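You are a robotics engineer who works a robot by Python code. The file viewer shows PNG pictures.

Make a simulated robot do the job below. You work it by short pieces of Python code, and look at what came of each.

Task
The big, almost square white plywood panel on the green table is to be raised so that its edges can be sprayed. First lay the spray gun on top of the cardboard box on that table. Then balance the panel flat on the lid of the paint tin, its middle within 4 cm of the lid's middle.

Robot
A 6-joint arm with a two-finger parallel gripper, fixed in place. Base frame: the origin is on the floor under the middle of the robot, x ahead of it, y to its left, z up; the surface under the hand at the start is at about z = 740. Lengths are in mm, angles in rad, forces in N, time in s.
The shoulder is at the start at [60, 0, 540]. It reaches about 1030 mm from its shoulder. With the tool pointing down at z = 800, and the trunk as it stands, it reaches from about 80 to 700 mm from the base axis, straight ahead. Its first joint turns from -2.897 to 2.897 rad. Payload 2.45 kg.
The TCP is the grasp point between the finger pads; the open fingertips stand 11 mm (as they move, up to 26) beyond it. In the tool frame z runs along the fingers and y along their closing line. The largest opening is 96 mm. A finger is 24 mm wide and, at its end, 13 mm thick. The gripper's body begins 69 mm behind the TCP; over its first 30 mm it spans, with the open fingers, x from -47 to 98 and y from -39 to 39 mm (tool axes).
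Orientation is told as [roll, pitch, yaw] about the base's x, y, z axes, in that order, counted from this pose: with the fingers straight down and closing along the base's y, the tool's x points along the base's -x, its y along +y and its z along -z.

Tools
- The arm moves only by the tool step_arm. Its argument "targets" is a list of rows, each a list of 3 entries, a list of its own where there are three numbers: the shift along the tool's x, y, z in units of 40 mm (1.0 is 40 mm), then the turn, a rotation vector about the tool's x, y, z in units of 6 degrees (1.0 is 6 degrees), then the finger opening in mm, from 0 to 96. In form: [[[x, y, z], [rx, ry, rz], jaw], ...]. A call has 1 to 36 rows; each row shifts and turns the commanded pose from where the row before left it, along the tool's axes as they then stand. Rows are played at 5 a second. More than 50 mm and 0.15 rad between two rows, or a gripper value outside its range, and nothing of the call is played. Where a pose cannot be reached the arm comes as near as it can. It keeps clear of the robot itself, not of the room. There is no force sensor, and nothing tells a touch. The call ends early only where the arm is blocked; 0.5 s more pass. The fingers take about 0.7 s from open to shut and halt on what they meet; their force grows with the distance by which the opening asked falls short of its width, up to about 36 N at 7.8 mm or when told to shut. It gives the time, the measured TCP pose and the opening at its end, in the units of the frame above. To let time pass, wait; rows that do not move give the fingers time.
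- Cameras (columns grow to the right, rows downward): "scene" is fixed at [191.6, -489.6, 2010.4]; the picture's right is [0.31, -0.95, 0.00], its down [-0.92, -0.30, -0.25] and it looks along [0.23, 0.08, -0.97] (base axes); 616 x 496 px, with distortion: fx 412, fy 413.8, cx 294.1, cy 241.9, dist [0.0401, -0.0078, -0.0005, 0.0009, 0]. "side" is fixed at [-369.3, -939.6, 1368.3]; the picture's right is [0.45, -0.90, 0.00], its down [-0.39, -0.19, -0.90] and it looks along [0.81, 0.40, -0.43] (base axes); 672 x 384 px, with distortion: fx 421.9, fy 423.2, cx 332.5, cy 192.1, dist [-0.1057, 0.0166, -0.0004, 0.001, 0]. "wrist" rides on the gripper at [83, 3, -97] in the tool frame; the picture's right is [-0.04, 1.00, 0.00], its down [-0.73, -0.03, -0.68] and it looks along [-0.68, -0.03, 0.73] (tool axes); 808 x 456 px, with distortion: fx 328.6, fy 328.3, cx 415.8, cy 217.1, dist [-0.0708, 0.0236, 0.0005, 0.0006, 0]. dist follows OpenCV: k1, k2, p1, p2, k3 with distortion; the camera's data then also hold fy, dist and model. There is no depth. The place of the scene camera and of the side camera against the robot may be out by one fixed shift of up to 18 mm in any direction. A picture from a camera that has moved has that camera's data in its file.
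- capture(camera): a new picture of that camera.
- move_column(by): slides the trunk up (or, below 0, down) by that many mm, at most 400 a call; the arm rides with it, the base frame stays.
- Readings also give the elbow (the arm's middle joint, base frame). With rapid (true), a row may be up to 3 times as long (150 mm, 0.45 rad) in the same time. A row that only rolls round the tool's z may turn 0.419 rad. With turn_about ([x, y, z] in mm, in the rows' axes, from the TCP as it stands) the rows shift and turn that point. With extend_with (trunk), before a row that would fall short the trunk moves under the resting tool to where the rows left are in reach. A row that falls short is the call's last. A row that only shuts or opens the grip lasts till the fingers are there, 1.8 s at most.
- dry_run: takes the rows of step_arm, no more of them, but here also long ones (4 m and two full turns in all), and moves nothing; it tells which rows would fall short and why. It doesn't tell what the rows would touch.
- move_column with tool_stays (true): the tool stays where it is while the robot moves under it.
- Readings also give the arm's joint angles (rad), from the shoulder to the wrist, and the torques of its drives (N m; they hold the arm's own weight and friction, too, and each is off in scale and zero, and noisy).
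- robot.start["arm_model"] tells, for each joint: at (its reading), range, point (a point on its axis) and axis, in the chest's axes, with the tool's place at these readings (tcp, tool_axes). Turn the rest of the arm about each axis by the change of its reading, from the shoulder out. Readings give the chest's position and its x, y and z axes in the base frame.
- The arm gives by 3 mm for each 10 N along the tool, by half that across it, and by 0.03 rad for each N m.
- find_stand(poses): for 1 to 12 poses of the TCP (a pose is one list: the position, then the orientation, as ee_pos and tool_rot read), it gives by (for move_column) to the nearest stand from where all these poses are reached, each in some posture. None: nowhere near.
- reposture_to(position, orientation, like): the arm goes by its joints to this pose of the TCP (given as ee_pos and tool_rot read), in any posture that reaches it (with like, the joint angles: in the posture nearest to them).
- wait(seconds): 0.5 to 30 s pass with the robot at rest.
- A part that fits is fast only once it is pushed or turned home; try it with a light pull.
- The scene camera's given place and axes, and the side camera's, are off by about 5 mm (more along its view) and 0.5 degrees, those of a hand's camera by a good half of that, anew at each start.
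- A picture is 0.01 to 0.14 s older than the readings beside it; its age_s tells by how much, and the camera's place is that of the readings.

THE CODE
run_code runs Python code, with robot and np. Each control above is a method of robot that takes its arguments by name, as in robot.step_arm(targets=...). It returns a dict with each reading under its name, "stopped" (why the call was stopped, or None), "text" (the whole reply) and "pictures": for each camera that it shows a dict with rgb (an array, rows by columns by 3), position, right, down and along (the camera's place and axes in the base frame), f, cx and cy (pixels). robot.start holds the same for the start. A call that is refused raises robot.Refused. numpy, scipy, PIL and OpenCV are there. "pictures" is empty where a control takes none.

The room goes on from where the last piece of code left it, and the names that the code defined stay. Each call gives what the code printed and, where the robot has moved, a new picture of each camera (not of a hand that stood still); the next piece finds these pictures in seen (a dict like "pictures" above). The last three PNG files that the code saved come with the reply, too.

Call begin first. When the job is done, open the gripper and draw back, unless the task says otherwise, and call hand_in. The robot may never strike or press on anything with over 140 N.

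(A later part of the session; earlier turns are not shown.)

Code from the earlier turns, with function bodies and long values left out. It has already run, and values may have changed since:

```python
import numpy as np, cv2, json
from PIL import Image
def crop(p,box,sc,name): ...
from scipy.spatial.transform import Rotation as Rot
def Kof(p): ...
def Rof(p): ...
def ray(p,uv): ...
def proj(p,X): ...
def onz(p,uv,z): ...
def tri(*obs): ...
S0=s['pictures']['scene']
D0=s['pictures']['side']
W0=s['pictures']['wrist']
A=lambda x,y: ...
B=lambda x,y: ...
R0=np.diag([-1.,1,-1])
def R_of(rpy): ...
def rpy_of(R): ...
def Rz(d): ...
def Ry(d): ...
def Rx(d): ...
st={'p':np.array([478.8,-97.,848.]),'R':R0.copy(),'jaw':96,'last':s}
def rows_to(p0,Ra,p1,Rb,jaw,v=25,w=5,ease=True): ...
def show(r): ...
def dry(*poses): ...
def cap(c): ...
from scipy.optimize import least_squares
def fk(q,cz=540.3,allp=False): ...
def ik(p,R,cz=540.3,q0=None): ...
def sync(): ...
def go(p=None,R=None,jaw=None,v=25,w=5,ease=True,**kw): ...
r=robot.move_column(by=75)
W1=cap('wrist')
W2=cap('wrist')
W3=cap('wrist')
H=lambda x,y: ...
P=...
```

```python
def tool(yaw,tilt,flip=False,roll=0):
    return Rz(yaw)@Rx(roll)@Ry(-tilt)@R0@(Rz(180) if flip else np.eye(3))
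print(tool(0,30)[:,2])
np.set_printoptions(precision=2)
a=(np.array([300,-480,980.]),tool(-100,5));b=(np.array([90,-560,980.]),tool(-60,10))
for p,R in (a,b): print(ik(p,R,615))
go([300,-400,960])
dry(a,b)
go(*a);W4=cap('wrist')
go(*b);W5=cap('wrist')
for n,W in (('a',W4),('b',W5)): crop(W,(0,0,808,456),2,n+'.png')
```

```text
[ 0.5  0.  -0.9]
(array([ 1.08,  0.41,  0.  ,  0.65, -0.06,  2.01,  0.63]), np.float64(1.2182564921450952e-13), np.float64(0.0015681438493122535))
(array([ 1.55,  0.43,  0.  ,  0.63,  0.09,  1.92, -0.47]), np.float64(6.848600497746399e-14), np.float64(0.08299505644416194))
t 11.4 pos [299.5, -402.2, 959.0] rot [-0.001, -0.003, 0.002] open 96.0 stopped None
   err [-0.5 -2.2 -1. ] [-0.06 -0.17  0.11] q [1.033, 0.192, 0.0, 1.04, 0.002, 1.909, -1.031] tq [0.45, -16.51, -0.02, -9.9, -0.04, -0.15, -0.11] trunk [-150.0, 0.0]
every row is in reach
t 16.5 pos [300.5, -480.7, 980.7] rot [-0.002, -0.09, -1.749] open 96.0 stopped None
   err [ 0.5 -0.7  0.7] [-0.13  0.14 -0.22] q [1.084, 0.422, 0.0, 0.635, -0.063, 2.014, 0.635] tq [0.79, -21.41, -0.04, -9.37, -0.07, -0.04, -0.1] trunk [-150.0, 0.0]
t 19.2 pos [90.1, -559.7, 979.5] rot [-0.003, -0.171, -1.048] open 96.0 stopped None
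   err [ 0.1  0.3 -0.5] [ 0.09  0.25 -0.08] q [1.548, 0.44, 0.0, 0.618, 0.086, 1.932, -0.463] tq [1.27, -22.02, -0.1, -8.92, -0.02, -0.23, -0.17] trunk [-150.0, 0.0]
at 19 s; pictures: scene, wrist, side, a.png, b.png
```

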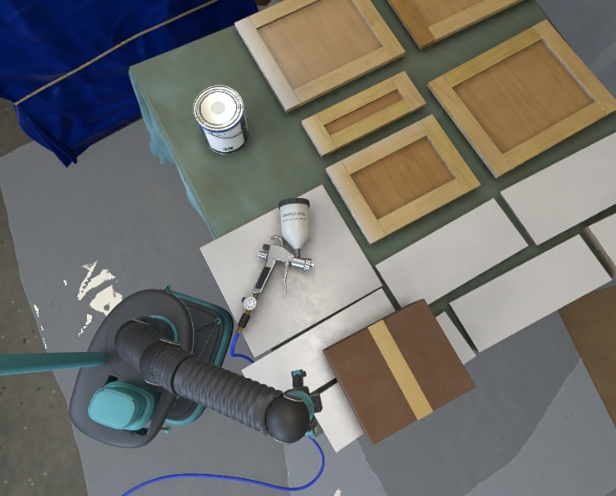

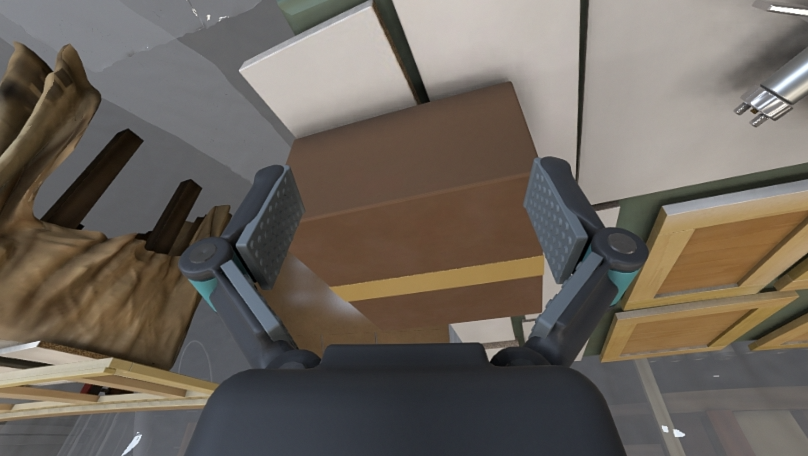

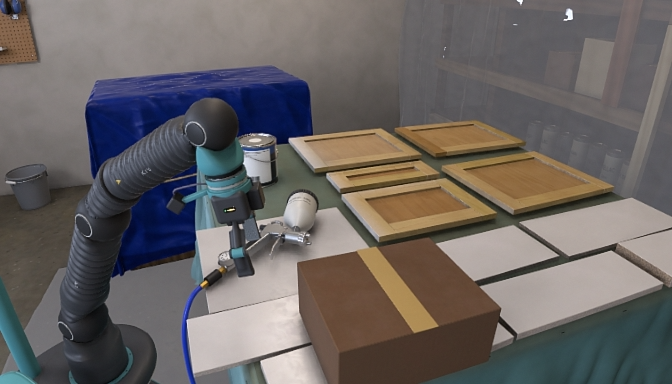

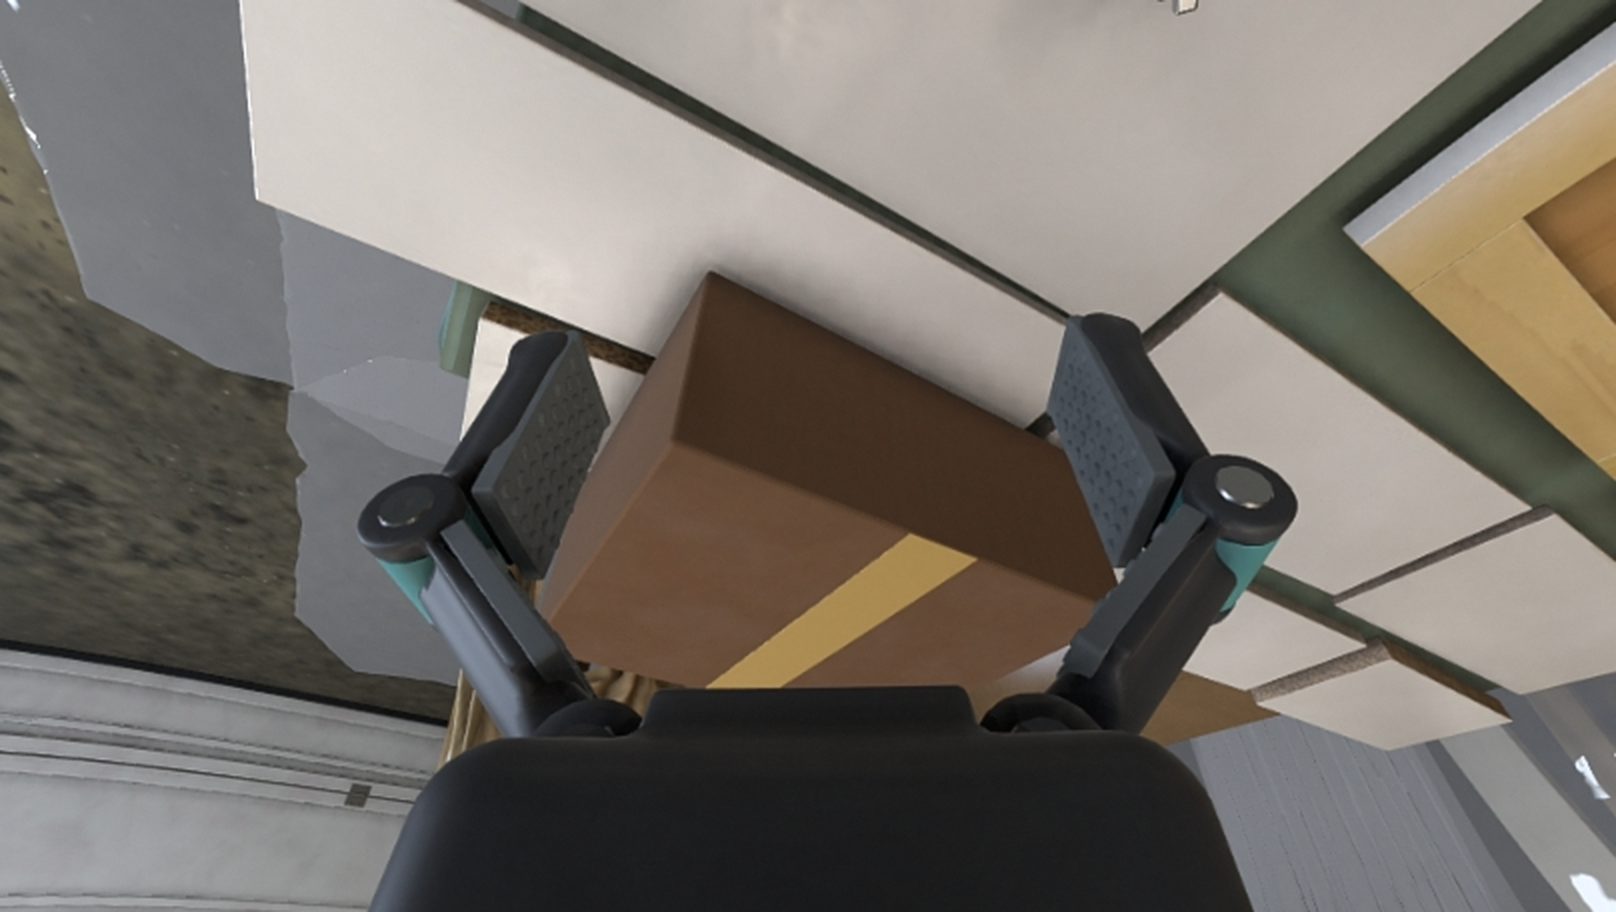

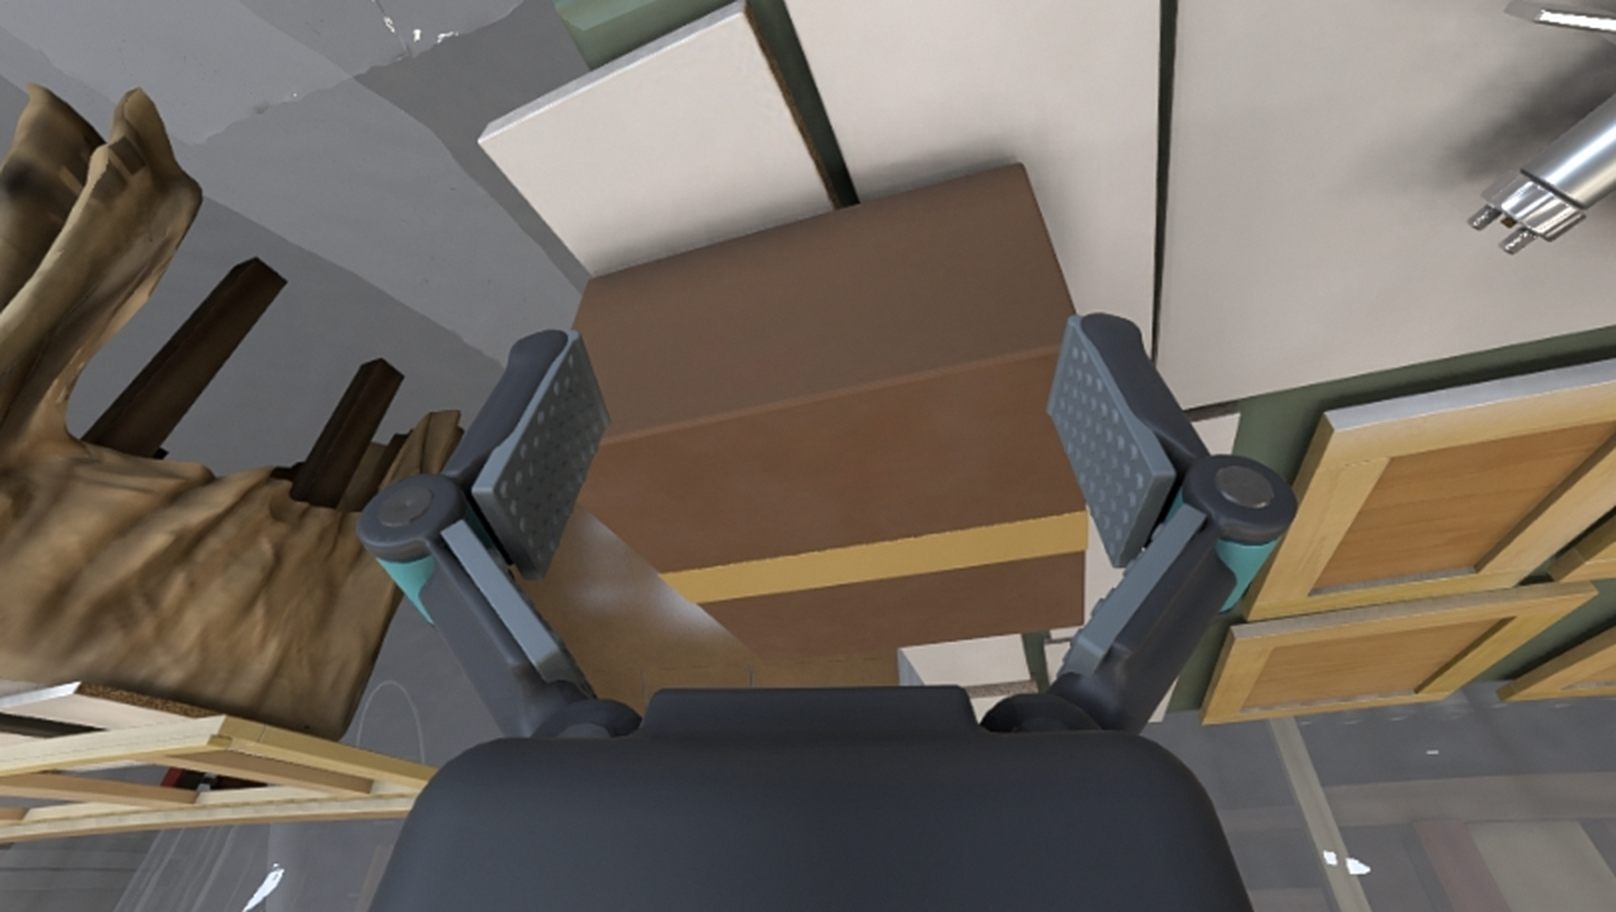

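```python
for W in (W0,W1,W2,W3,W4,W5): W['cam']='w'
S0['cam']='s';D0['cam']='d'
OB={k:list(v) for k,v in P.items() if k not in('box1',)}
OB['NL']+=[(S0,A(105,310)),(D0,B(127,460))]
OB['FR']+=[(S0,A(746,440))]
OB['FL']=[(W0,(139,302)),(S0,A(532,87)),(D0,B(619,376))]
OB['gauge']+=[(S0,A(281,501)),(D0,B(233,548))]
OB['tin']+=[(S0,(217.7,107.6)),(D0,(254.7,139.7))]
OB['horn']+=[(W5,H(1508,247))]
OB['box1']=[(W4,H(675,441)),(S0,A(537,666)),(D0,B(482,570))]
OB['box1b']=[(W2,H(141,131)),(W4,H(710,270)),(W5,H(1022,163))]
OB['box2']=[(W5,H(1084,624)),(S0,A(890,486)),(D0,B(942,483))]
OB['box3']=[(S0,A(1070,793)),(D0,B(1192,730))]
OB['box4']=[(S0,A(714,995)),(D0,B(628,884))]
OB['tapeA']=[(W4,H(911,533)),(W5,H(1087,511)),(S0,A(692,587)),(D0,B(690,526))]
OB['tapeB']=[(W4,H(978,559)),(W5,H(1086,550)),(S0,A(746,559)),(D0,B(759,514))]
OB['tapeC']=[(W5,H(659,575)),(S0,A(868,911)),(D0,B(889,816))]
OB['tapeD']=[(W5,H(697,604)),(S0,A(921,882)),(D0,B(975,792))]
OB['strip1']=[(S0,A(251,738)),(D0,B(95,772))]
OB['strip2']=[(W4,H(257,200)),(S0,A(339,909)),(D0,B(109,958))]
OB['small1']=[(W4,H(481,318)),(W5,H(745,12)),(S0,A(481,850)),(D0,B(352,912))]
OB['small2']=[(W5,H(479,141)),(S0,A(584,1024))]
OB['p2']=[(W1,H(247,330)),(W2,H(357,579)),(W4,H(1219,291)),(S0,A(719,372))]
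OB['door']=[(W1,H(338,428)),(W4,H(1362,247)),(W5,H(1335,430)),(S0,A(700,292)),(D0,B(768,478))]
keys=list(OB)
def adj(p,x,cam=None):
    cam=cam or p['cam'];i={'w':0,'s':6,'d':12}[cam]
    Rc=Rof(p);u,_,vt=np.linalg.svd(Rc);Rc=u@vt
    pos=np.array(p['position'],float)+Rc.T@x[i:i+3]+(x[18:21] if cam!='w' else 0)
    Rn=Rot.from_rotvec(np.radians(x[i+3:i+6])).as_matrix()@Rc
    q=dict(p);q.update(position=pos,right=Rn[0],down=Rn[1],along=Rn[2]);return q
sig=np.array([2.5,2.5,3,.3,.3,.3]+[4,4,7,.4,.4,.4]*2+[10]*3)
def BA(OB):
    keys=list(OB)
    def res(x):
        out=[x[:21]/sig];cache={}
        for j,k in enumerate(keys):
            for p,uv in OB[k]:
                if id(p) not in cache: cache[id(p)]=adj(p,x)
                out.append((proj(cache[id(p)],x[21+3*j:24+3*j])[0]-uv)/(0.9 if p['cam']=='w' else 0.5))
        return np.concatenate(out)
    x0=np.concatenate([np.zeros(21)]+[tri(*OB[k])[0] for k in keys])
    r=least_squares(res,x0,loss='soft_l1',f_scale=1.5,x_scale='jac')
    X={k:r.x[21+3*j:24+3*j] for j,k in enumerate(keys)}
    return r.x[:21],X
CAL,X=BA(OB)
print(CAL)
np.set_printoptions(precision=1)
for k in keys: print(k,X[k],np.array([np.linalg.norm(proj(adj(p,CAL),X[k])[0]-uv) for p,uv in OB[k]]))
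```

```text
[  2.76  -0.27   0.12  -0.16   0.09   0.09   3.55  -0.52  10.18   0.    -0.    -0.17  -2.28  -0.75  -8.61  -0.16  -0.18   0.01  -2.73 -10.69  -3.71]
gripTopL [ 386.9 -364.   788. ] [0.8 0.8 1.8]
gripTopR [ 387.  -345.4  786. ] [1.1 0.5 2.7]
gripBotL [ 323.  -355.   776.9] [0.9 0.7]
gripBotR [ 319.7 -338.2  776.3] [1.  0.8]
gauge [ 270.3 -340.7  787.8] [1.3 1.6 0.5 0.4]
pivot [ 442.2 -401.7  796.6] [0.9 1. ]
horn [ 430.3 -483.8  800.6] [0.4 1.5 1.3 0.8]
hook [ 474.8 -333.6  778.7] [0.6 1.1 1.7]
trig [ 337.5 -426.5  780.1] [0.7 0.6]
NL [ 385.6 -128.9  743.5] [1.3 0.7 1.7 0.1 0.6]
FR [ 449.3 -701.7  742.8] [0.9 1.6 0.2 0.4]
tin [783.1 -69.2 891.1] [0.4 1.2 0.1 0.6]
tabcorner [918.2 333.8 732.9] [0.5 0.5 0.6]
stripFL [ 437.4 -695.1  750.8] [1.6 0.1 2. ]
FL [ 706.3 -429.7  742.3] [0.3 0.1 0.2]
box1 [ 211.9 -581.4  883.6] [0.6 2.3 0.3]
box1b [ 211.3 -581.1  756.5] [0.2 0.5 0.4]
box2 [ 420.8 -792.8  883.5] [0.3 0.3 0.2]
box3 [ 245.7 -965.7  884.3] [0.4 0.2]
box4 [  36.8 -757.4  884.7] [0.1 0. ]
tapeA [ 301.4 -670.7  885.7] [0.5 0.3 0.4 0.5]
tapeB [ 333.  -703.1  885.6] [0.4 0.4 0.1 0.1]
tapeC [ 123.4 -846.7  886.4] [0.2 0.1 0. ]
tapeD [ 155.5 -878.1  886.4] [1.7 0.6 0.2]
strip1 [  85.2 -377.5  748.7] [0.4 0.3]
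strip2 [ -16.8 -485.9  748.6] [0.3 0.9 1.1]
small1 [  62.7 -582.2  755.2] [0.5 0.3 0.3 0.6]
small2 [ -33.9 -696.7  752.2] [0.3 0.2]
p2 [ 499.4 -663.   748.4] [0.3 0.9 0.4 0.4]
door [ 558.2 -630.   767.9] [0.6 1.3 0.7 1.  0.1]
at 19 s; pictures: none, as the robot has not moved
```

```python
np.set_printoptions(precision=2)
# pad corners in the tool frame
camT=dict(W0);camT.update(position=np.array([83,3,-97.]),right=R0@W0['right'],down=R0@W0['down'],along=R0@W0['along'])
camT=adj(camT,CAL,'w')
for uv,y in (((580,333),-48),((610,422),-48),((493,493),-48),((541,578),-48),((1066,318),48),((1047,411),48),((1155,480),48),((1119,568),48)):
    o,d=ray(camT,H(*uv));print(o+d*(y-o[1])/d[1])
n=np.array([-.12,.105,1]);n/=np.linalg.norm(n)
h=np.array([.98,-.122,0]);h[2]=-(h@n)/n[2];h/=np.linalg.norm(h)
cy=np.cross(n,h);print(h,cy)
def Rgrasp(t):
    hh=np.cross(cy,[0,0,1.]);hh/=np.linalg.norm(hh);up=np.cross(hh,cy)
    z=np.sin(np.radians(t))*hh-np.cos(np.radians(t))*up;y=-cy;x=np.cross(y,z);return np.array([x,y,z]).T
G=np.array([376,-354,778.]);COM=np.array([420,-375,778.]);BC=np.array([229,-774.])
q0=[0.8,0.1,0,1.8,0,0.8,2.4]
for t in (34,38,42):
    Rg=Rgrasp(t);print('tilt',t,ik(G,Rg,615,q0),ik(G+[0,0,170],Rg,615,q0)[1:])
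    for dy in (-40,-48,-56):
        hd=Rz(dy-9)@[1,0,0];c=np.array([*BC,778+142.5])-28*hd
        pl=c+Rz(dy)@(G-COM)
        print('  ',dy,pl,ik(pl,Rz(dy)@Rg,615,[1.3,.5,0,.8,0,1.,2.6]),ik(pl+[0,0,25],Rz(dy)@Rg,615,[1.3,.5,0,.8,0,1.,2.6])[1:])
for z in (0,200,400,600): print(onz(adj(S0,CAL),(232,355),z),onz(adj(S0,CAL),(282,413),z))
```

```text
[ 11.8  -48.    12.81]
[-11.65 -48.    12.27]
[ 13.23 -48.   -31.78]
[ -8.13 -48.   -32.03]
[12.59 48.   11.26]
[-10.01  48.     9.91]
[ 15.47  48.   -34.55]
[ -4.53  48.   -34.99]
[ 0.98 -0.12  0.13] [ 0.13  0.99 -0.09]
tilt 34 (array([ 1.02, -0.11,  0.  ,  1.97,  0.52,  0.89,  1.97]), np.float64(4.2514059115871096e-13), np.float64(0.5973198870817613)) (np.float64(1.6637538352636914e-13), np.float64(0.7184333739938222))
   -40 [ 190.42 -708.5   920.5 ] (array([1.47, 0.56, 0.  , 0.69, 0.29, 1.36, 2.49]), np.float64(2.348144534017449e-13), np.float64(0.5121269573372889)) (np.float64(1.7753647279397138e-13), np.float64(0.45289553554960277))
   -48 [ 199.91 -703.77  920.5 ] (array([1.43, 0.52, 0.  , 0.77, 0.19, 1.29, 2.66]), np.float64(1.8180189341021426e-13), np.float64(0.34520843706305504)) (np.float64(4.2802808198255315e-13), np.float64(0.3238845636887038))
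   -56 [ 209.97 -700.4   920.5 ] (array([1.39, 0.49, 0.  , 0.81, 0.09, 1.25, 2.84]), np.float64(3.96981775989233e-13), np.float64(0.161883171732232)) (np.float64(1.558733003929246e-13), np.float64(0.15282740829076058))
tilt 38 (array([ 1.05, -0.12,  0.  ,  2.  ,  0.63,  0.86,  1.87]), np.float64(1.8666375926245306e-13), np.float64(0.5608752936755312)) (np.float64(1.354824253209168e-13), np.float64(0.7673823550189067))
   -40 [ 190.42 -708.5   920.5 ] (array([1.49, 0.51, 0.  , 0.81, 0.34, 1.25, 2.44]), np.float64(2.5187299609924547e-13), np.float64(0.5574118694957377)) (np.float64(2.630168328764951e-13), np.float64(0.5219534702087358))
   -48 [ 199.91 -703.77  920.5 ] (array([1.44, 0.46, 0.  , 0.88, 0.24, 1.17, 2.62]), np.float64(2.9082534611994553e-13), np.float64(0.38140426961165685)) (np.float64(2.890664587309436e-13), np.float64(0.35831534273151444))
   -56 [ 209.97 -700.4   920.5 ] (array([1.39, 0.44, 0.  , 0.92, 0.12, 1.12, 2.82]), np.float64(3.8722352271596496e-13), np.float64(0.18436165353758405)) (np.float64(7.061372268379155e-13), np.float64(0.17334983126072068))
tilt 42 (array([ 1.08, -0.13,  0.  ,  2.04,  0.74,  0.84,  1.76]), np.float64(2.343629696584447e-13), np.float64(0.5249095835146074)) (np.float64(3.4810157377313515e-13), np.float64(0.8116612412251489))
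   -40 [ 190.42 -708.5   920.5 ] (array([1.5 , 0.46, 0.  , 0.91, 0.41, 1.15, 2.39]), np.float64(1.214818546452667e-13), np.float64(0.6103543496868102)) (np.float64(2.804552775955484e-13), np.float64(0.5724803584506142))
   -48 [ 199.91 -703.77  920.5 ] (array([1.45, 0.42, 0.  , 0.98, 0.29, 1.06, 2.58]), np.float64(2.609210202282512e-13), np.float64(0.4257334562919093)) (np.float64(3.7999649768899575e-13), np.float64(0.399126135871509))
   -56 [ 209.97 -700.4   920.5 ] (array([1.4 , 0.39, 0.  , 1.02, 0.15, 1.01, 2.79]), np.float64(4.23175740065616e-13), np.float64(0.21318642220282547)) (np.float64(2.300783976491155e-13), np.float64(0.19932759982431847))
[  70.63 -236.23    0.  ] [ -94.11 -536.73    0.  ]
[  82.87 -262.93  200.  ] [ -65.37 -533.33  200.  ]
[  95.11 -289.62  400.  ] [ -36.63 -529.92  400.  ]
[ 107.35 -316.31  600.  ] [  -7.89 -526.52  600.  ]
at 19 s; pictures: none, as the robot has not moved
```

```python
Rg=Rgrasp(34)
a=(np.array([280,-430,950.]),tool(-120,0));b=(G-90*Rg[:,2]+[0,0,40],Rg);c=(G-70*Rg[:,2],Rg)
dry(a,b,c)
go(*a,w=7);go(*b,w=7);go(*c,jaw=70)
W6=cap('wrist');W6['cam']='w'
def mark(W,pts,name,sc=2,box=None,cam=None):
    Wc=adj(W,CAL,cam or W.get('cam','w'));box=box or (0,0,W['rgb'].shape[1],W['rgb'].shape[0])
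    im=Image.fromarray(W['rgb']).crop(box);im=np.array(im.resize((int(im.width*sc),int(im.height*sc)),Image.LANCZOS))
    if len(pts):
      for u in proj(Wc,np.array(pts)):
        u=(u-box[:2]+.5)*sc-.5
        if np.all(np.abs(u)<1e4): cv2.circle(im,(int(round(u[0])),int(round(u[1]))),3,(255,0,0),-1)
    Image.fromarray(im).save(name)
mark(W6,[X[k] for k in ('gripTopL','gripTopR','gripBotL','gripBotR','gauge','pivot','trig')]+[G],'a.png')
```

```text
every row is in reach
t 22.1 pos [279.5, -433.0, 950.3] rot [0.003, 0.0, -2.094] open 96.0 stopped None
   err [-0.5 -3.   0.3] [-0.09 -0.15  0.02] q [1.101, 0.229, 0.0, 1.018, 0.002, 1.894, 0.991] tq [0.18, -17.13, 0.16, -10.27, 0.03, -0.13, -0.1] trunk [-150.0, 0.0]
t 25.1 pos [326.5, -341.2, 891.4] rot [0.103, 0.589, 3.067] open 96.0 stopped None
   err [-0.52 -0.46 -0.93] [0.13 0.1  0.19] q [1.127, -0.194, 0.0, 1.754, 0.475, 1.21, 2.035] tq [0.62, -6.86, 0.29, -11.84, 0.5, -0.61, -0.05] trunk [-150.0, 0.0]
t 26.5 pos [339.7, -346.7, 836.0] rot [0.103, 0.589, 3.067] open 70.1 stopped None
   err [ 1.8  -3.02  0.19] [0.13 0.1  0.19] q [1.101, -0.18, 0.0, 1.887, 0.497, 1.066, 1.984] tq [0.44, -9.11, -0.08, -11.35, 0.56, -0.57, -0.05] trunk [-150.0, 0.0]
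at 27 s; pictures: scene, wrist, side, a.png
```

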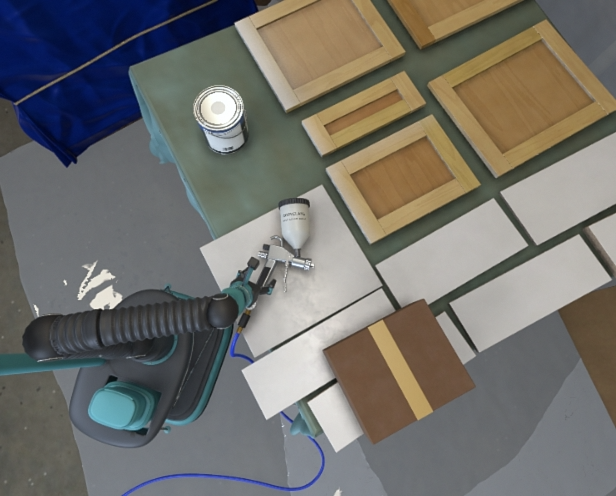

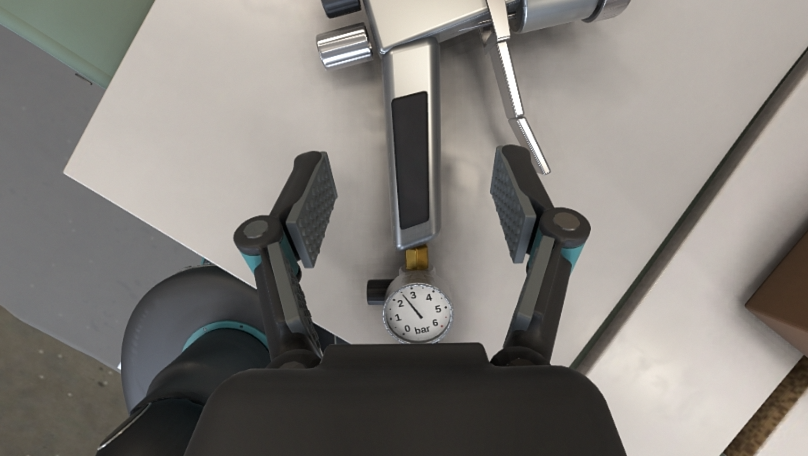

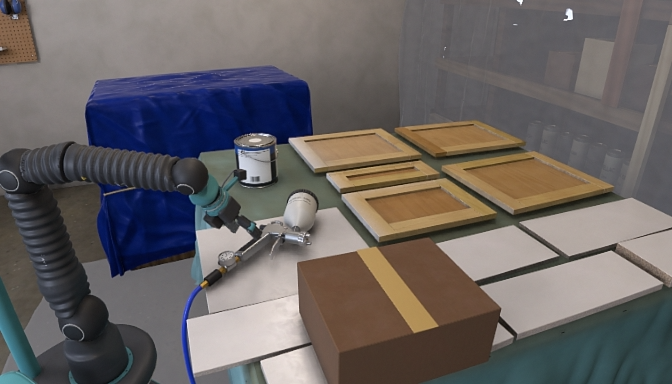

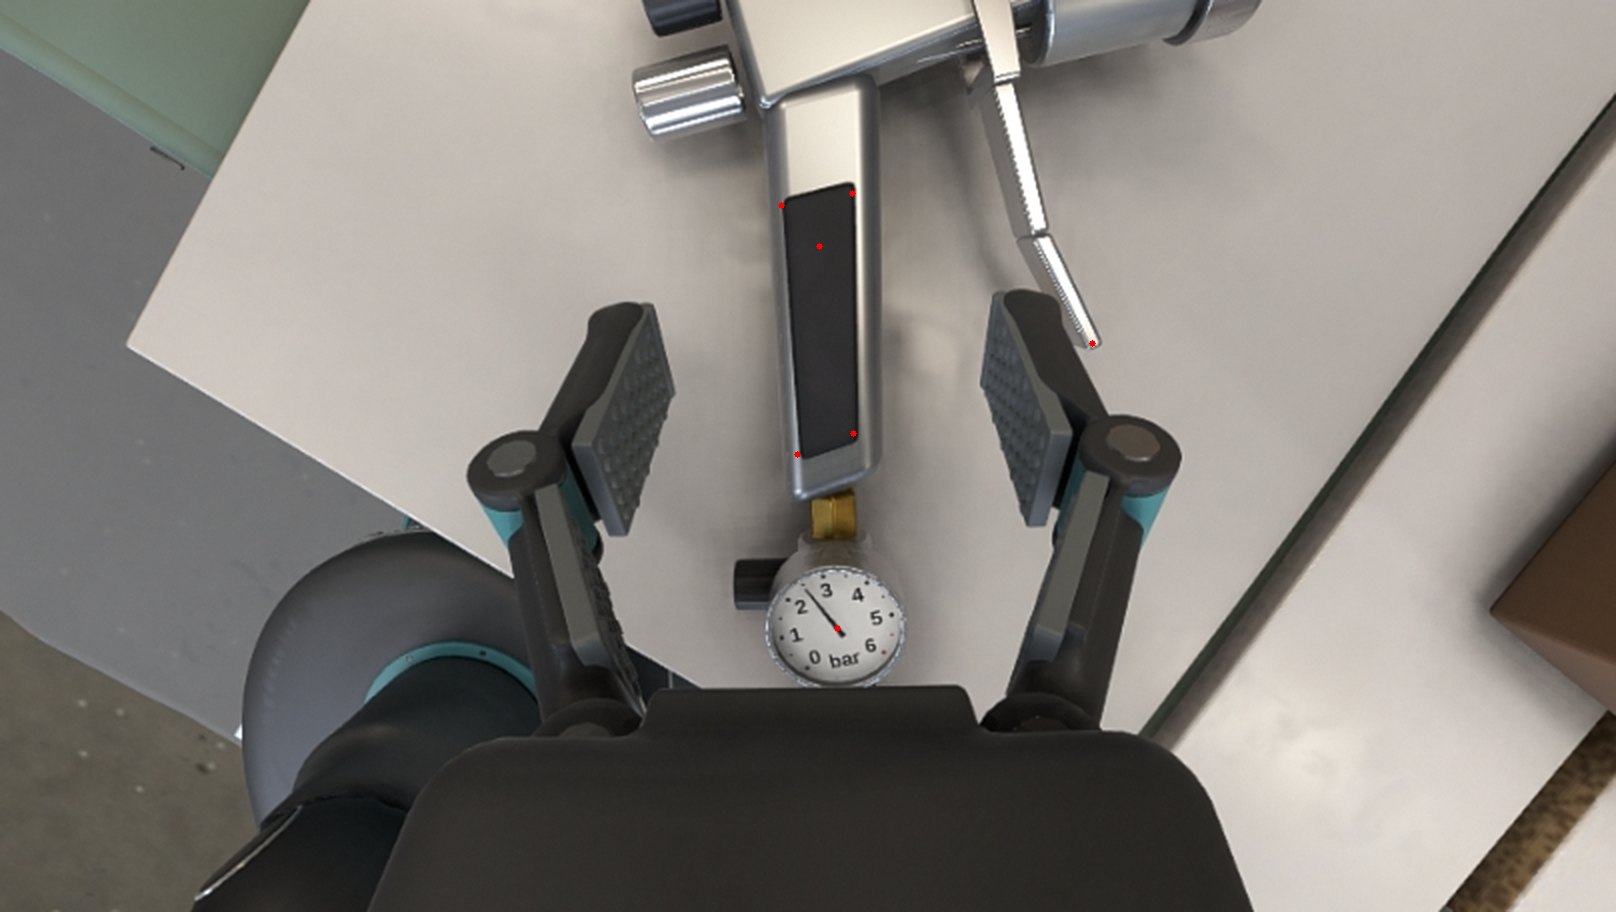

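```python
G=np.array([378,-353.5,778.5])
go(jaw=48)
go(G-30*Rg[:,2],v=15)
W7=cap('wrist');mark(W7,[G],'a.png')
```

```text
t 27.3 pos [339.2, -346.8, 835.9] rot [0.105, 0.589, 3.067] open 48.0 stopped None
   err [ 1.3  -3.12  0.09] [0.03 0.1  0.13] q [1.103, -0.18, 0.0, 1.887, 0.497, 1.066, 1.984] tq [0.91, -8.29, 0.16, -12.01, 0.61, -0.57, -0.1] trunk [-150.0, 0.0]
t 28.7 pos [361.7, -349.9, 803.7] rot [0.103, 0.587, 3.067] open 48.0 stopped None
   err [ 0.03 -0.82  0.42] [0.14 0.21 0.19] q [1.051, -0.136, 0.0, 1.93, 0.504, 0.967, 1.988] tq [0.7, -9.32, -0.11, -11.38, 0.52, -0.66, -0.09] trunk [-150.0, 0.0]
at 29 s; pictures: scene, wrist, side, a.png
```

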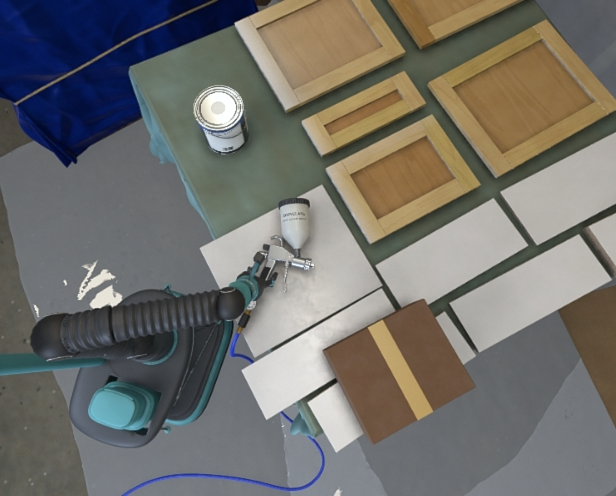

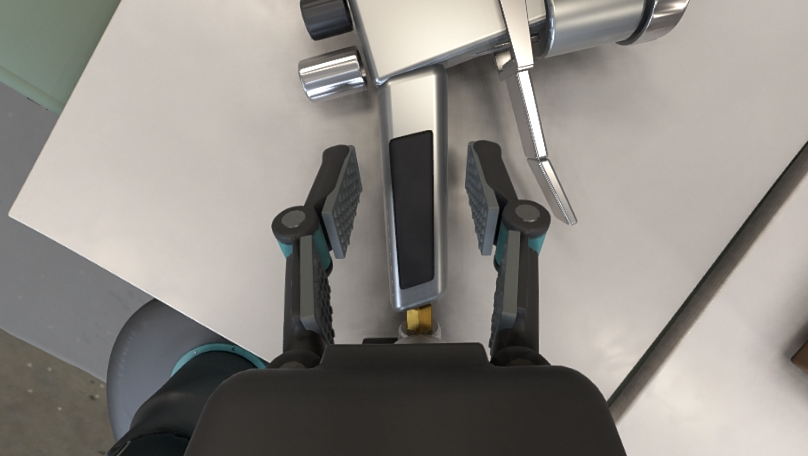

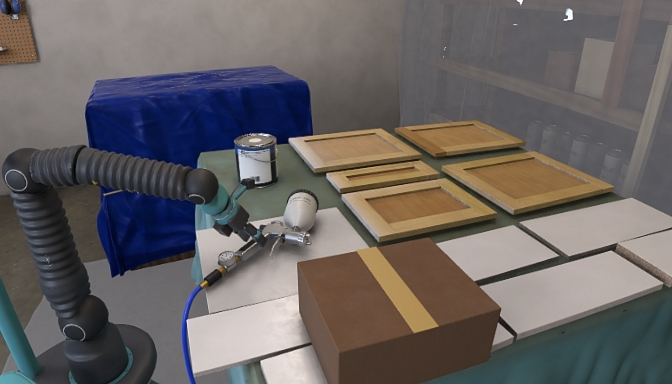

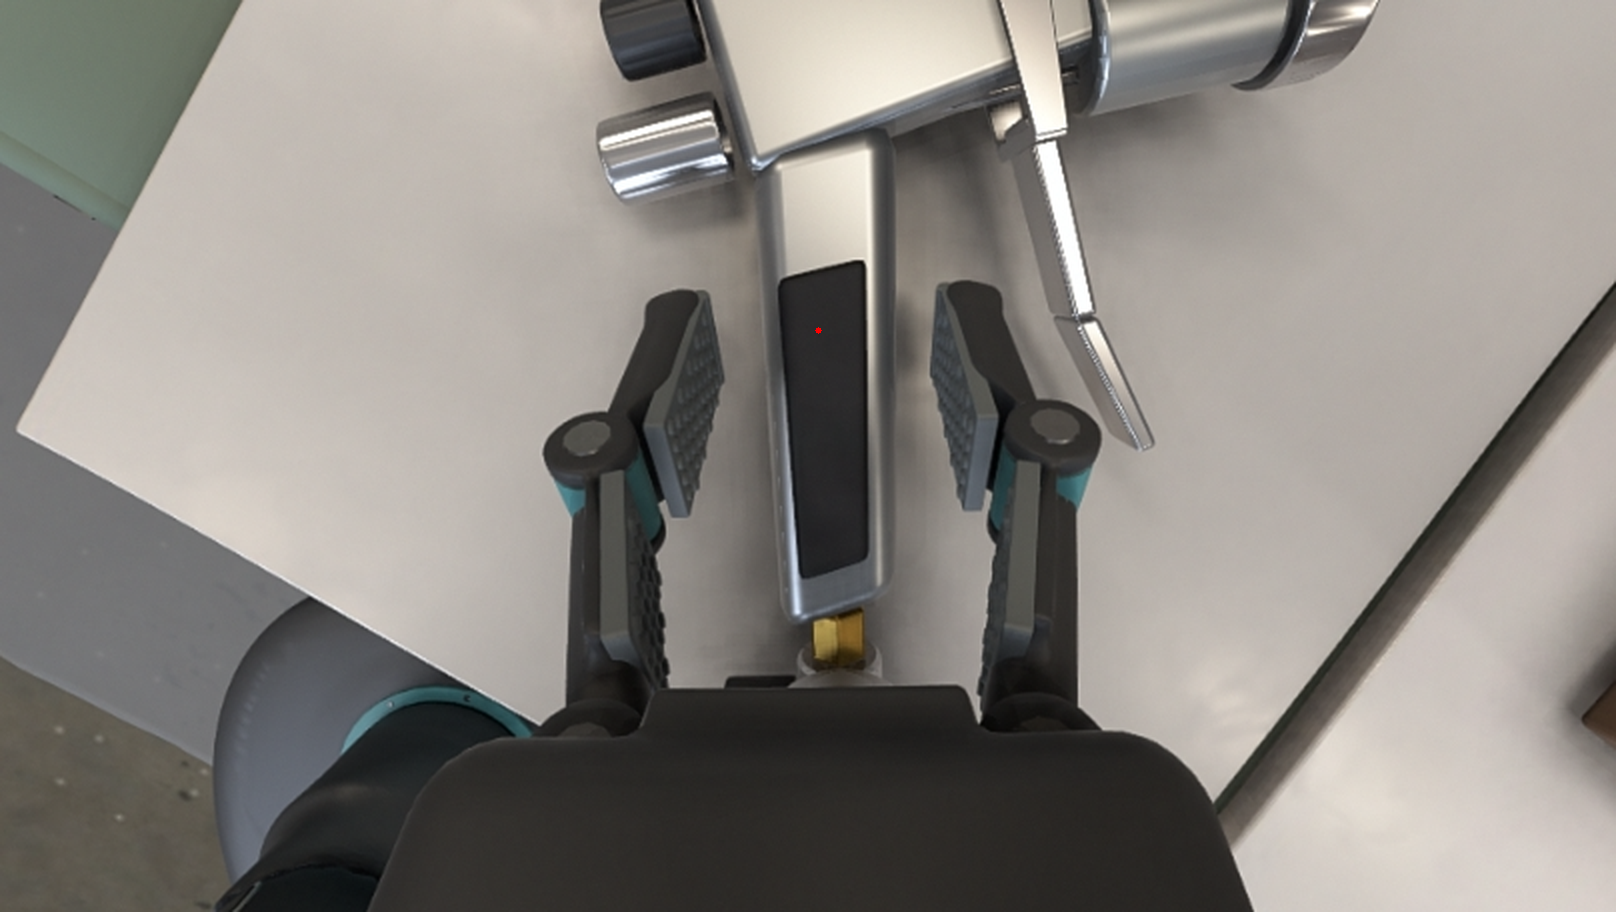

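```python
G=np.array([380,-354,778.])
go(G,v=10)
W8=cap('wrist');mark(W8,[],'a.png')
go(jaw=34);go(jaw=0)
```

```text
t 30.3 pos [379.9, -355.2, 777.7] rot [0.101, 0.587, 3.065] open 48.0 stopped None
   err [-0.1 -1.2 -0.3] [0.23 0.2  0.14] q [1.016, -0.096, 0.0, 1.958, 0.518, 0.89, 1.981] tq [0.88, -9.96, 0.31, -11.37, 0.64, -0.64, -0.15] trunk [-150.0, 0.0]
t 31.1 pos [380.0, -355.3, 777.4] rot [0.101, 0.587, 3.065] open 33.7 stopped None
   err [ 0.  -1.3 -0.6] [0.23 0.2  0.14] q [1.016, -0.096, 0.0, 1.958, 0.518, 0.89, 1.981] tq [0.86, -10.69, -0.1, -11.77, 0.54, -0.57, -0.12] trunk [-150.0, 0.0]
t 31.9 pos [380.0, -355.6, 777.5] rot [0.101, 0.587, 3.064] open 31.1 stopped None
   err [ 0.  -1.6 -0.5] [0.23 0.2  0.08] q [1.018, -0.096, 0.0, 1.958, 0.518, 0.89, 1.981] tq [0.48, -10.95, 0.01, -11.04, 0.55, -0.21, -0.14] trunk [-150.0, 0.0]
at 32 s; pictures: scene, wrist, side, a.png
```

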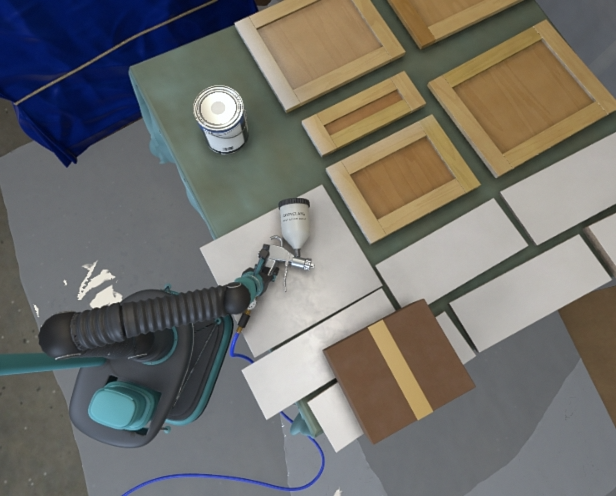

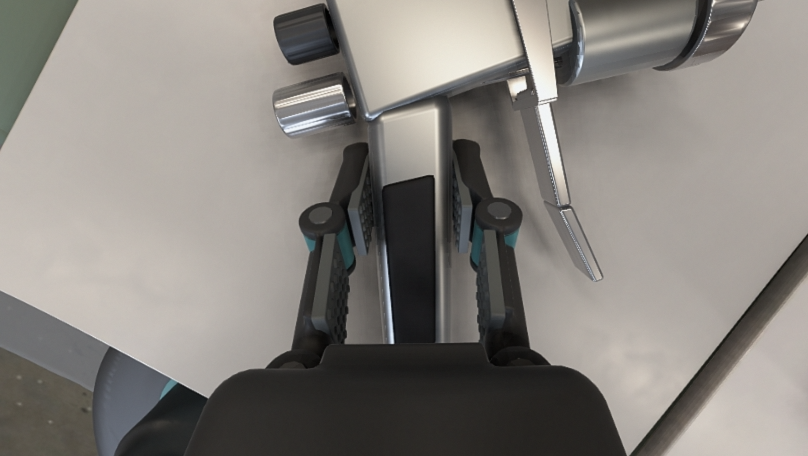

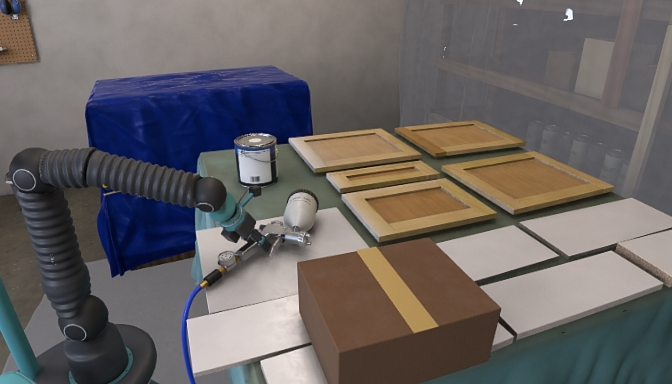

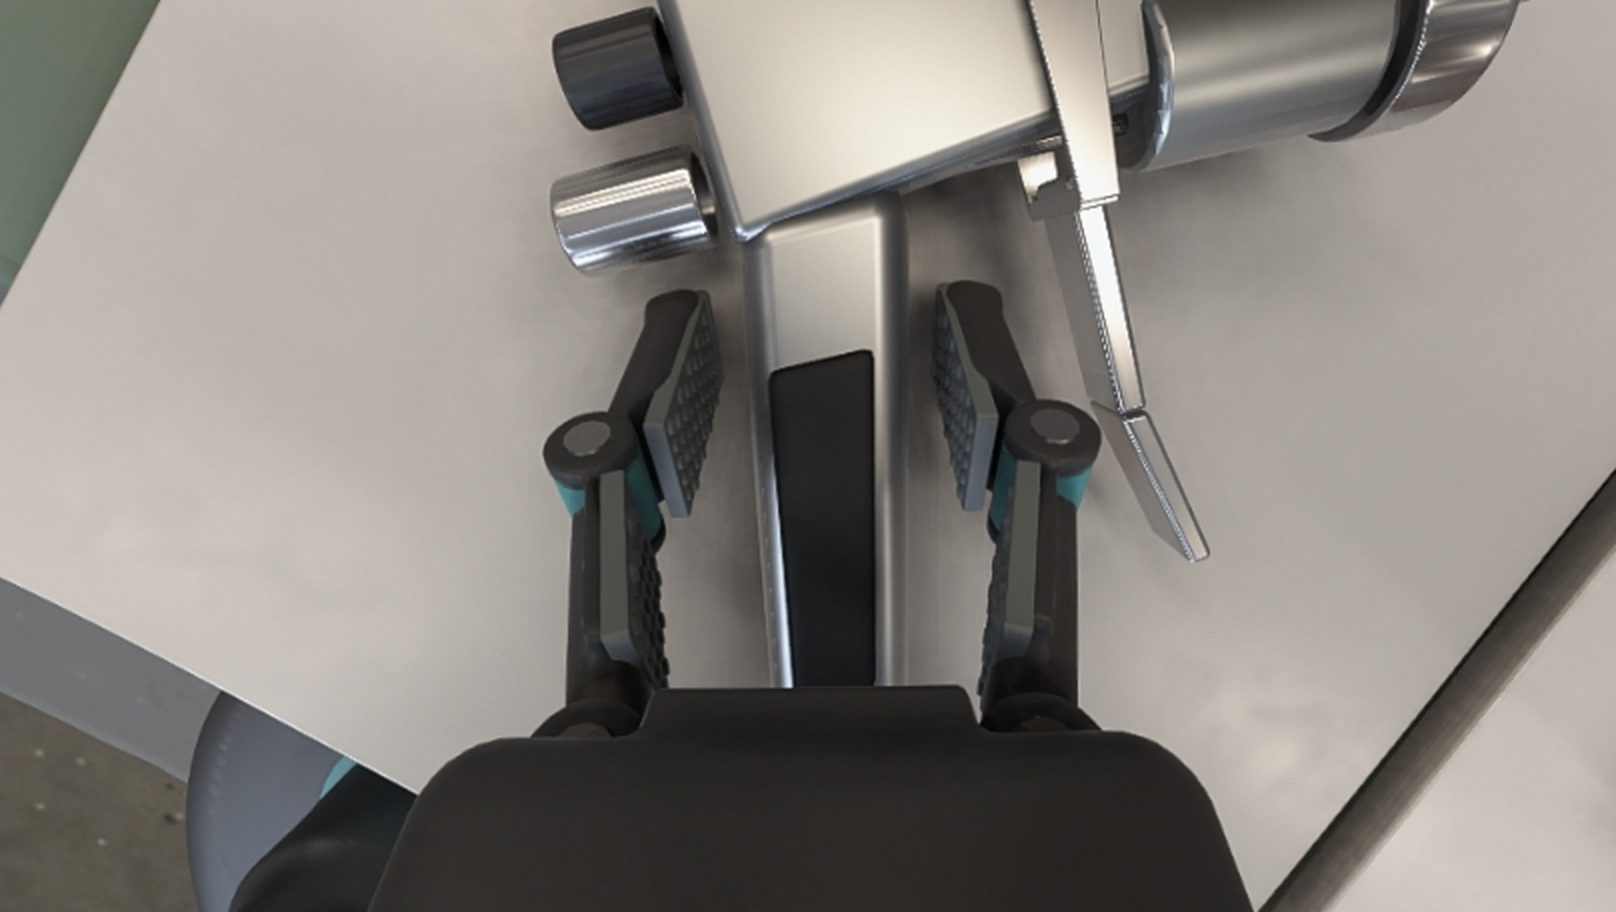

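```python
Wg=seen['wrist']
go(G+[0,0,30],v=6)
robot.wait(seconds=1)
D=cap('side');crop(D,(170,160,350,320),6,'a.png')
```

```text
t 33.7 pos [381.2, -354.6, 807.5] rot [0.112, 0.592, 3.065] open 32.3 stopped None
   err [ 1.2 -0.6 -0.5] [-0.31 -0.04 -0.21] q [1.016, -0.11, 0.0, 1.894, 0.49, 0.953, 2.03] tq [1.2, -9.63, -0.13, -11.58, 0.49, -0.51, -0.12] trunk [-150.0, 0.0]
at 35 s; pictures: scene, wrist, side, a.png
```

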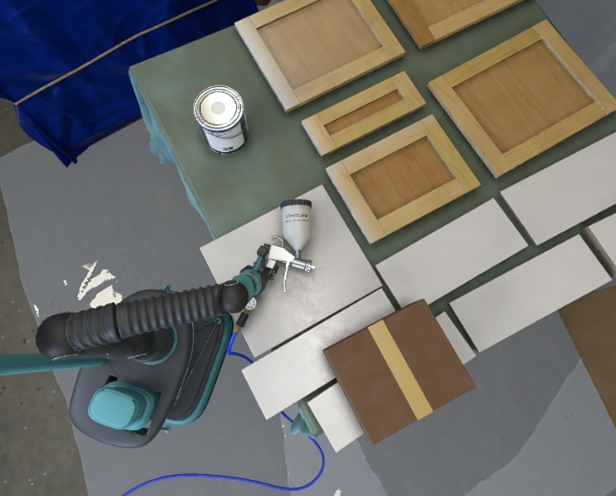

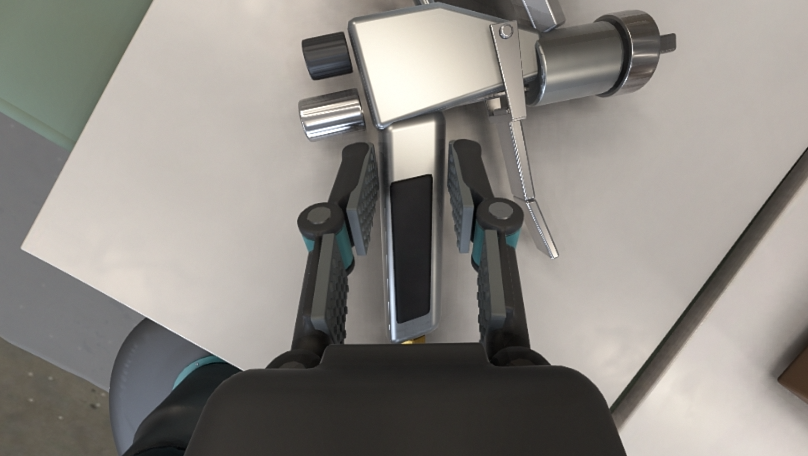

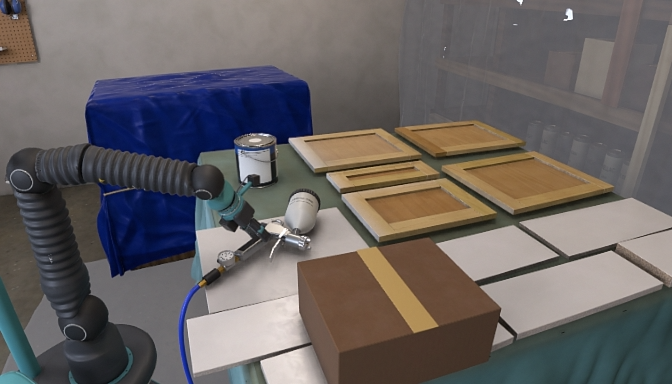

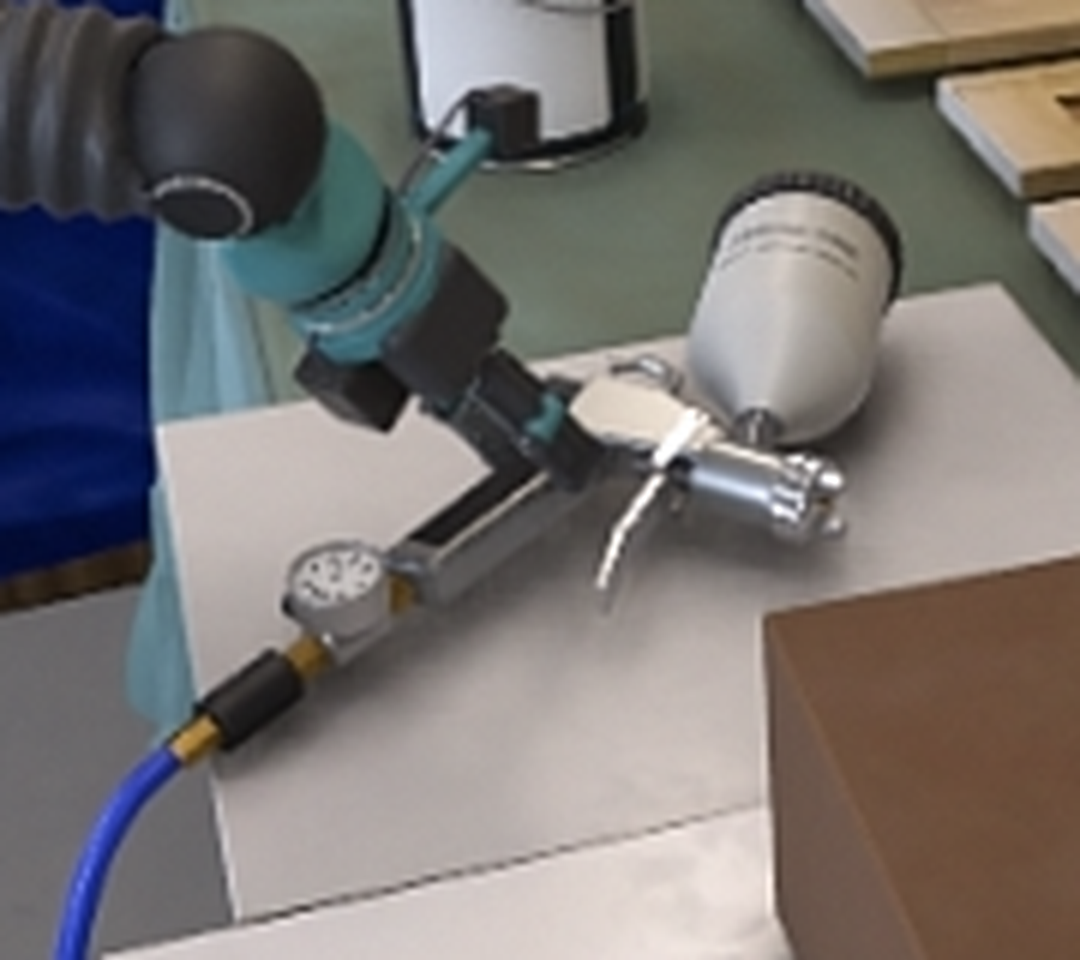

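```python
W9=seen['wrist'];W9['cam']='w'
Image.fromarray(np.vstack([np.array(Image.fromarray(W['rgb']).crop((250,0,700,360)).resize((1125,900),Image.LANCZOS)) for W in (Wg,W9)])).save('a.png')
T=[]
for i in range(6):
    r=robot.wait(seconds=.5);T.append(r['joint torques'])
print(np.mean(T,0),np.std(T,0),r['opening']);print(r['text'])
def fitpose(pts,obs,x0=None):
    pts=np.array(pts);c=pts.mean(0)
    def f(x):
        Y=(pts-c)@Rot.from_rotvec(x[3:]).as_matrix().T+c+x[:3]
        return np.concatenate([proj(adj(W,CAL,cm),Y[i])[0]-uv for W,cm,i,uv in obs])
    r=least_squares(f,np.zeros(6) if x0 is None else x0);x=r.x
    return x[:3],np.degrees(x[3:]),(pts-c)@Rot.from_rotvec(x[3:]).as_matrix().T+c+x[:3],np.abs(r.fun).max()
ks=['gripTopL','gripTopR','gripBotL','gripBotR','pivot','horn','trig']
print(fitpose([X[k] for k in ks],[(W9,'w',i,uv) for i,uv in enumerate([(433,174),(391,182),(430,313),(397,323),(506,31),(676,41),(555,257)])]))
print(np.array([X[k] for k in ks]))
```

```text
[  1.48  -9.4    0.05 -11.01   0.21  -0.57  -0.2 ] [0.16 0.15 0.15 0.14 0.04 0.02 0.02] 32.3
t: 38.0
ee_pos: [381.1, -354.6, 807.5]
tool_rot: [0.108, 0.593, 3.064]
opening: 32.3
joint angles: [1.016, -0.112, 0.0, 1.894, 0.492, 0.953, 2.032]
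joint torques: [1.23, -9.29, 0.28, -10.98, 0.21, -0.56, -0.22]
elbow: [59.1, 5.8, 1032.7]
trunk travel left (down, up): [-150.0, 0.0]
chest position: [0.9, -0.2, 615.6]
chest axes: [[1.0, 0.0, 0.0], [0.0, 1.0, -0.0001], [0.0, 0.0001, 1.0]]
(array([ 0.8 , -2.4 ,  3.57]), array([ 7.89,  0.87, -1.04]), array([[ 388.19, -367.06,  794.67],
       [ 388.64, -348.4 ,  795.16],
       [ 324.33, -355.54,  785.88],
       [ 321.33, -338.72,  787.68],
       [ 442.84, -406.52,  797.03],
       [ 429.45, -488.19,  789.94],
       [ 337.5 , -427.02,  779.09]]), np.float64(4.740439839520832))
[[ 386.92 -364.    788.04]
 [ 387.04 -345.44  785.96]
 [ 323.03 -355.01  776.87]
 [ 319.71 -338.16  776.3 ]
 [ 442.18 -401.71  796.56]
 [ 430.3  -483.82  800.58]
 [ 337.52 -426.48  780.14]]
at 38 s; pictures: scene, wrist, side, a.png
```

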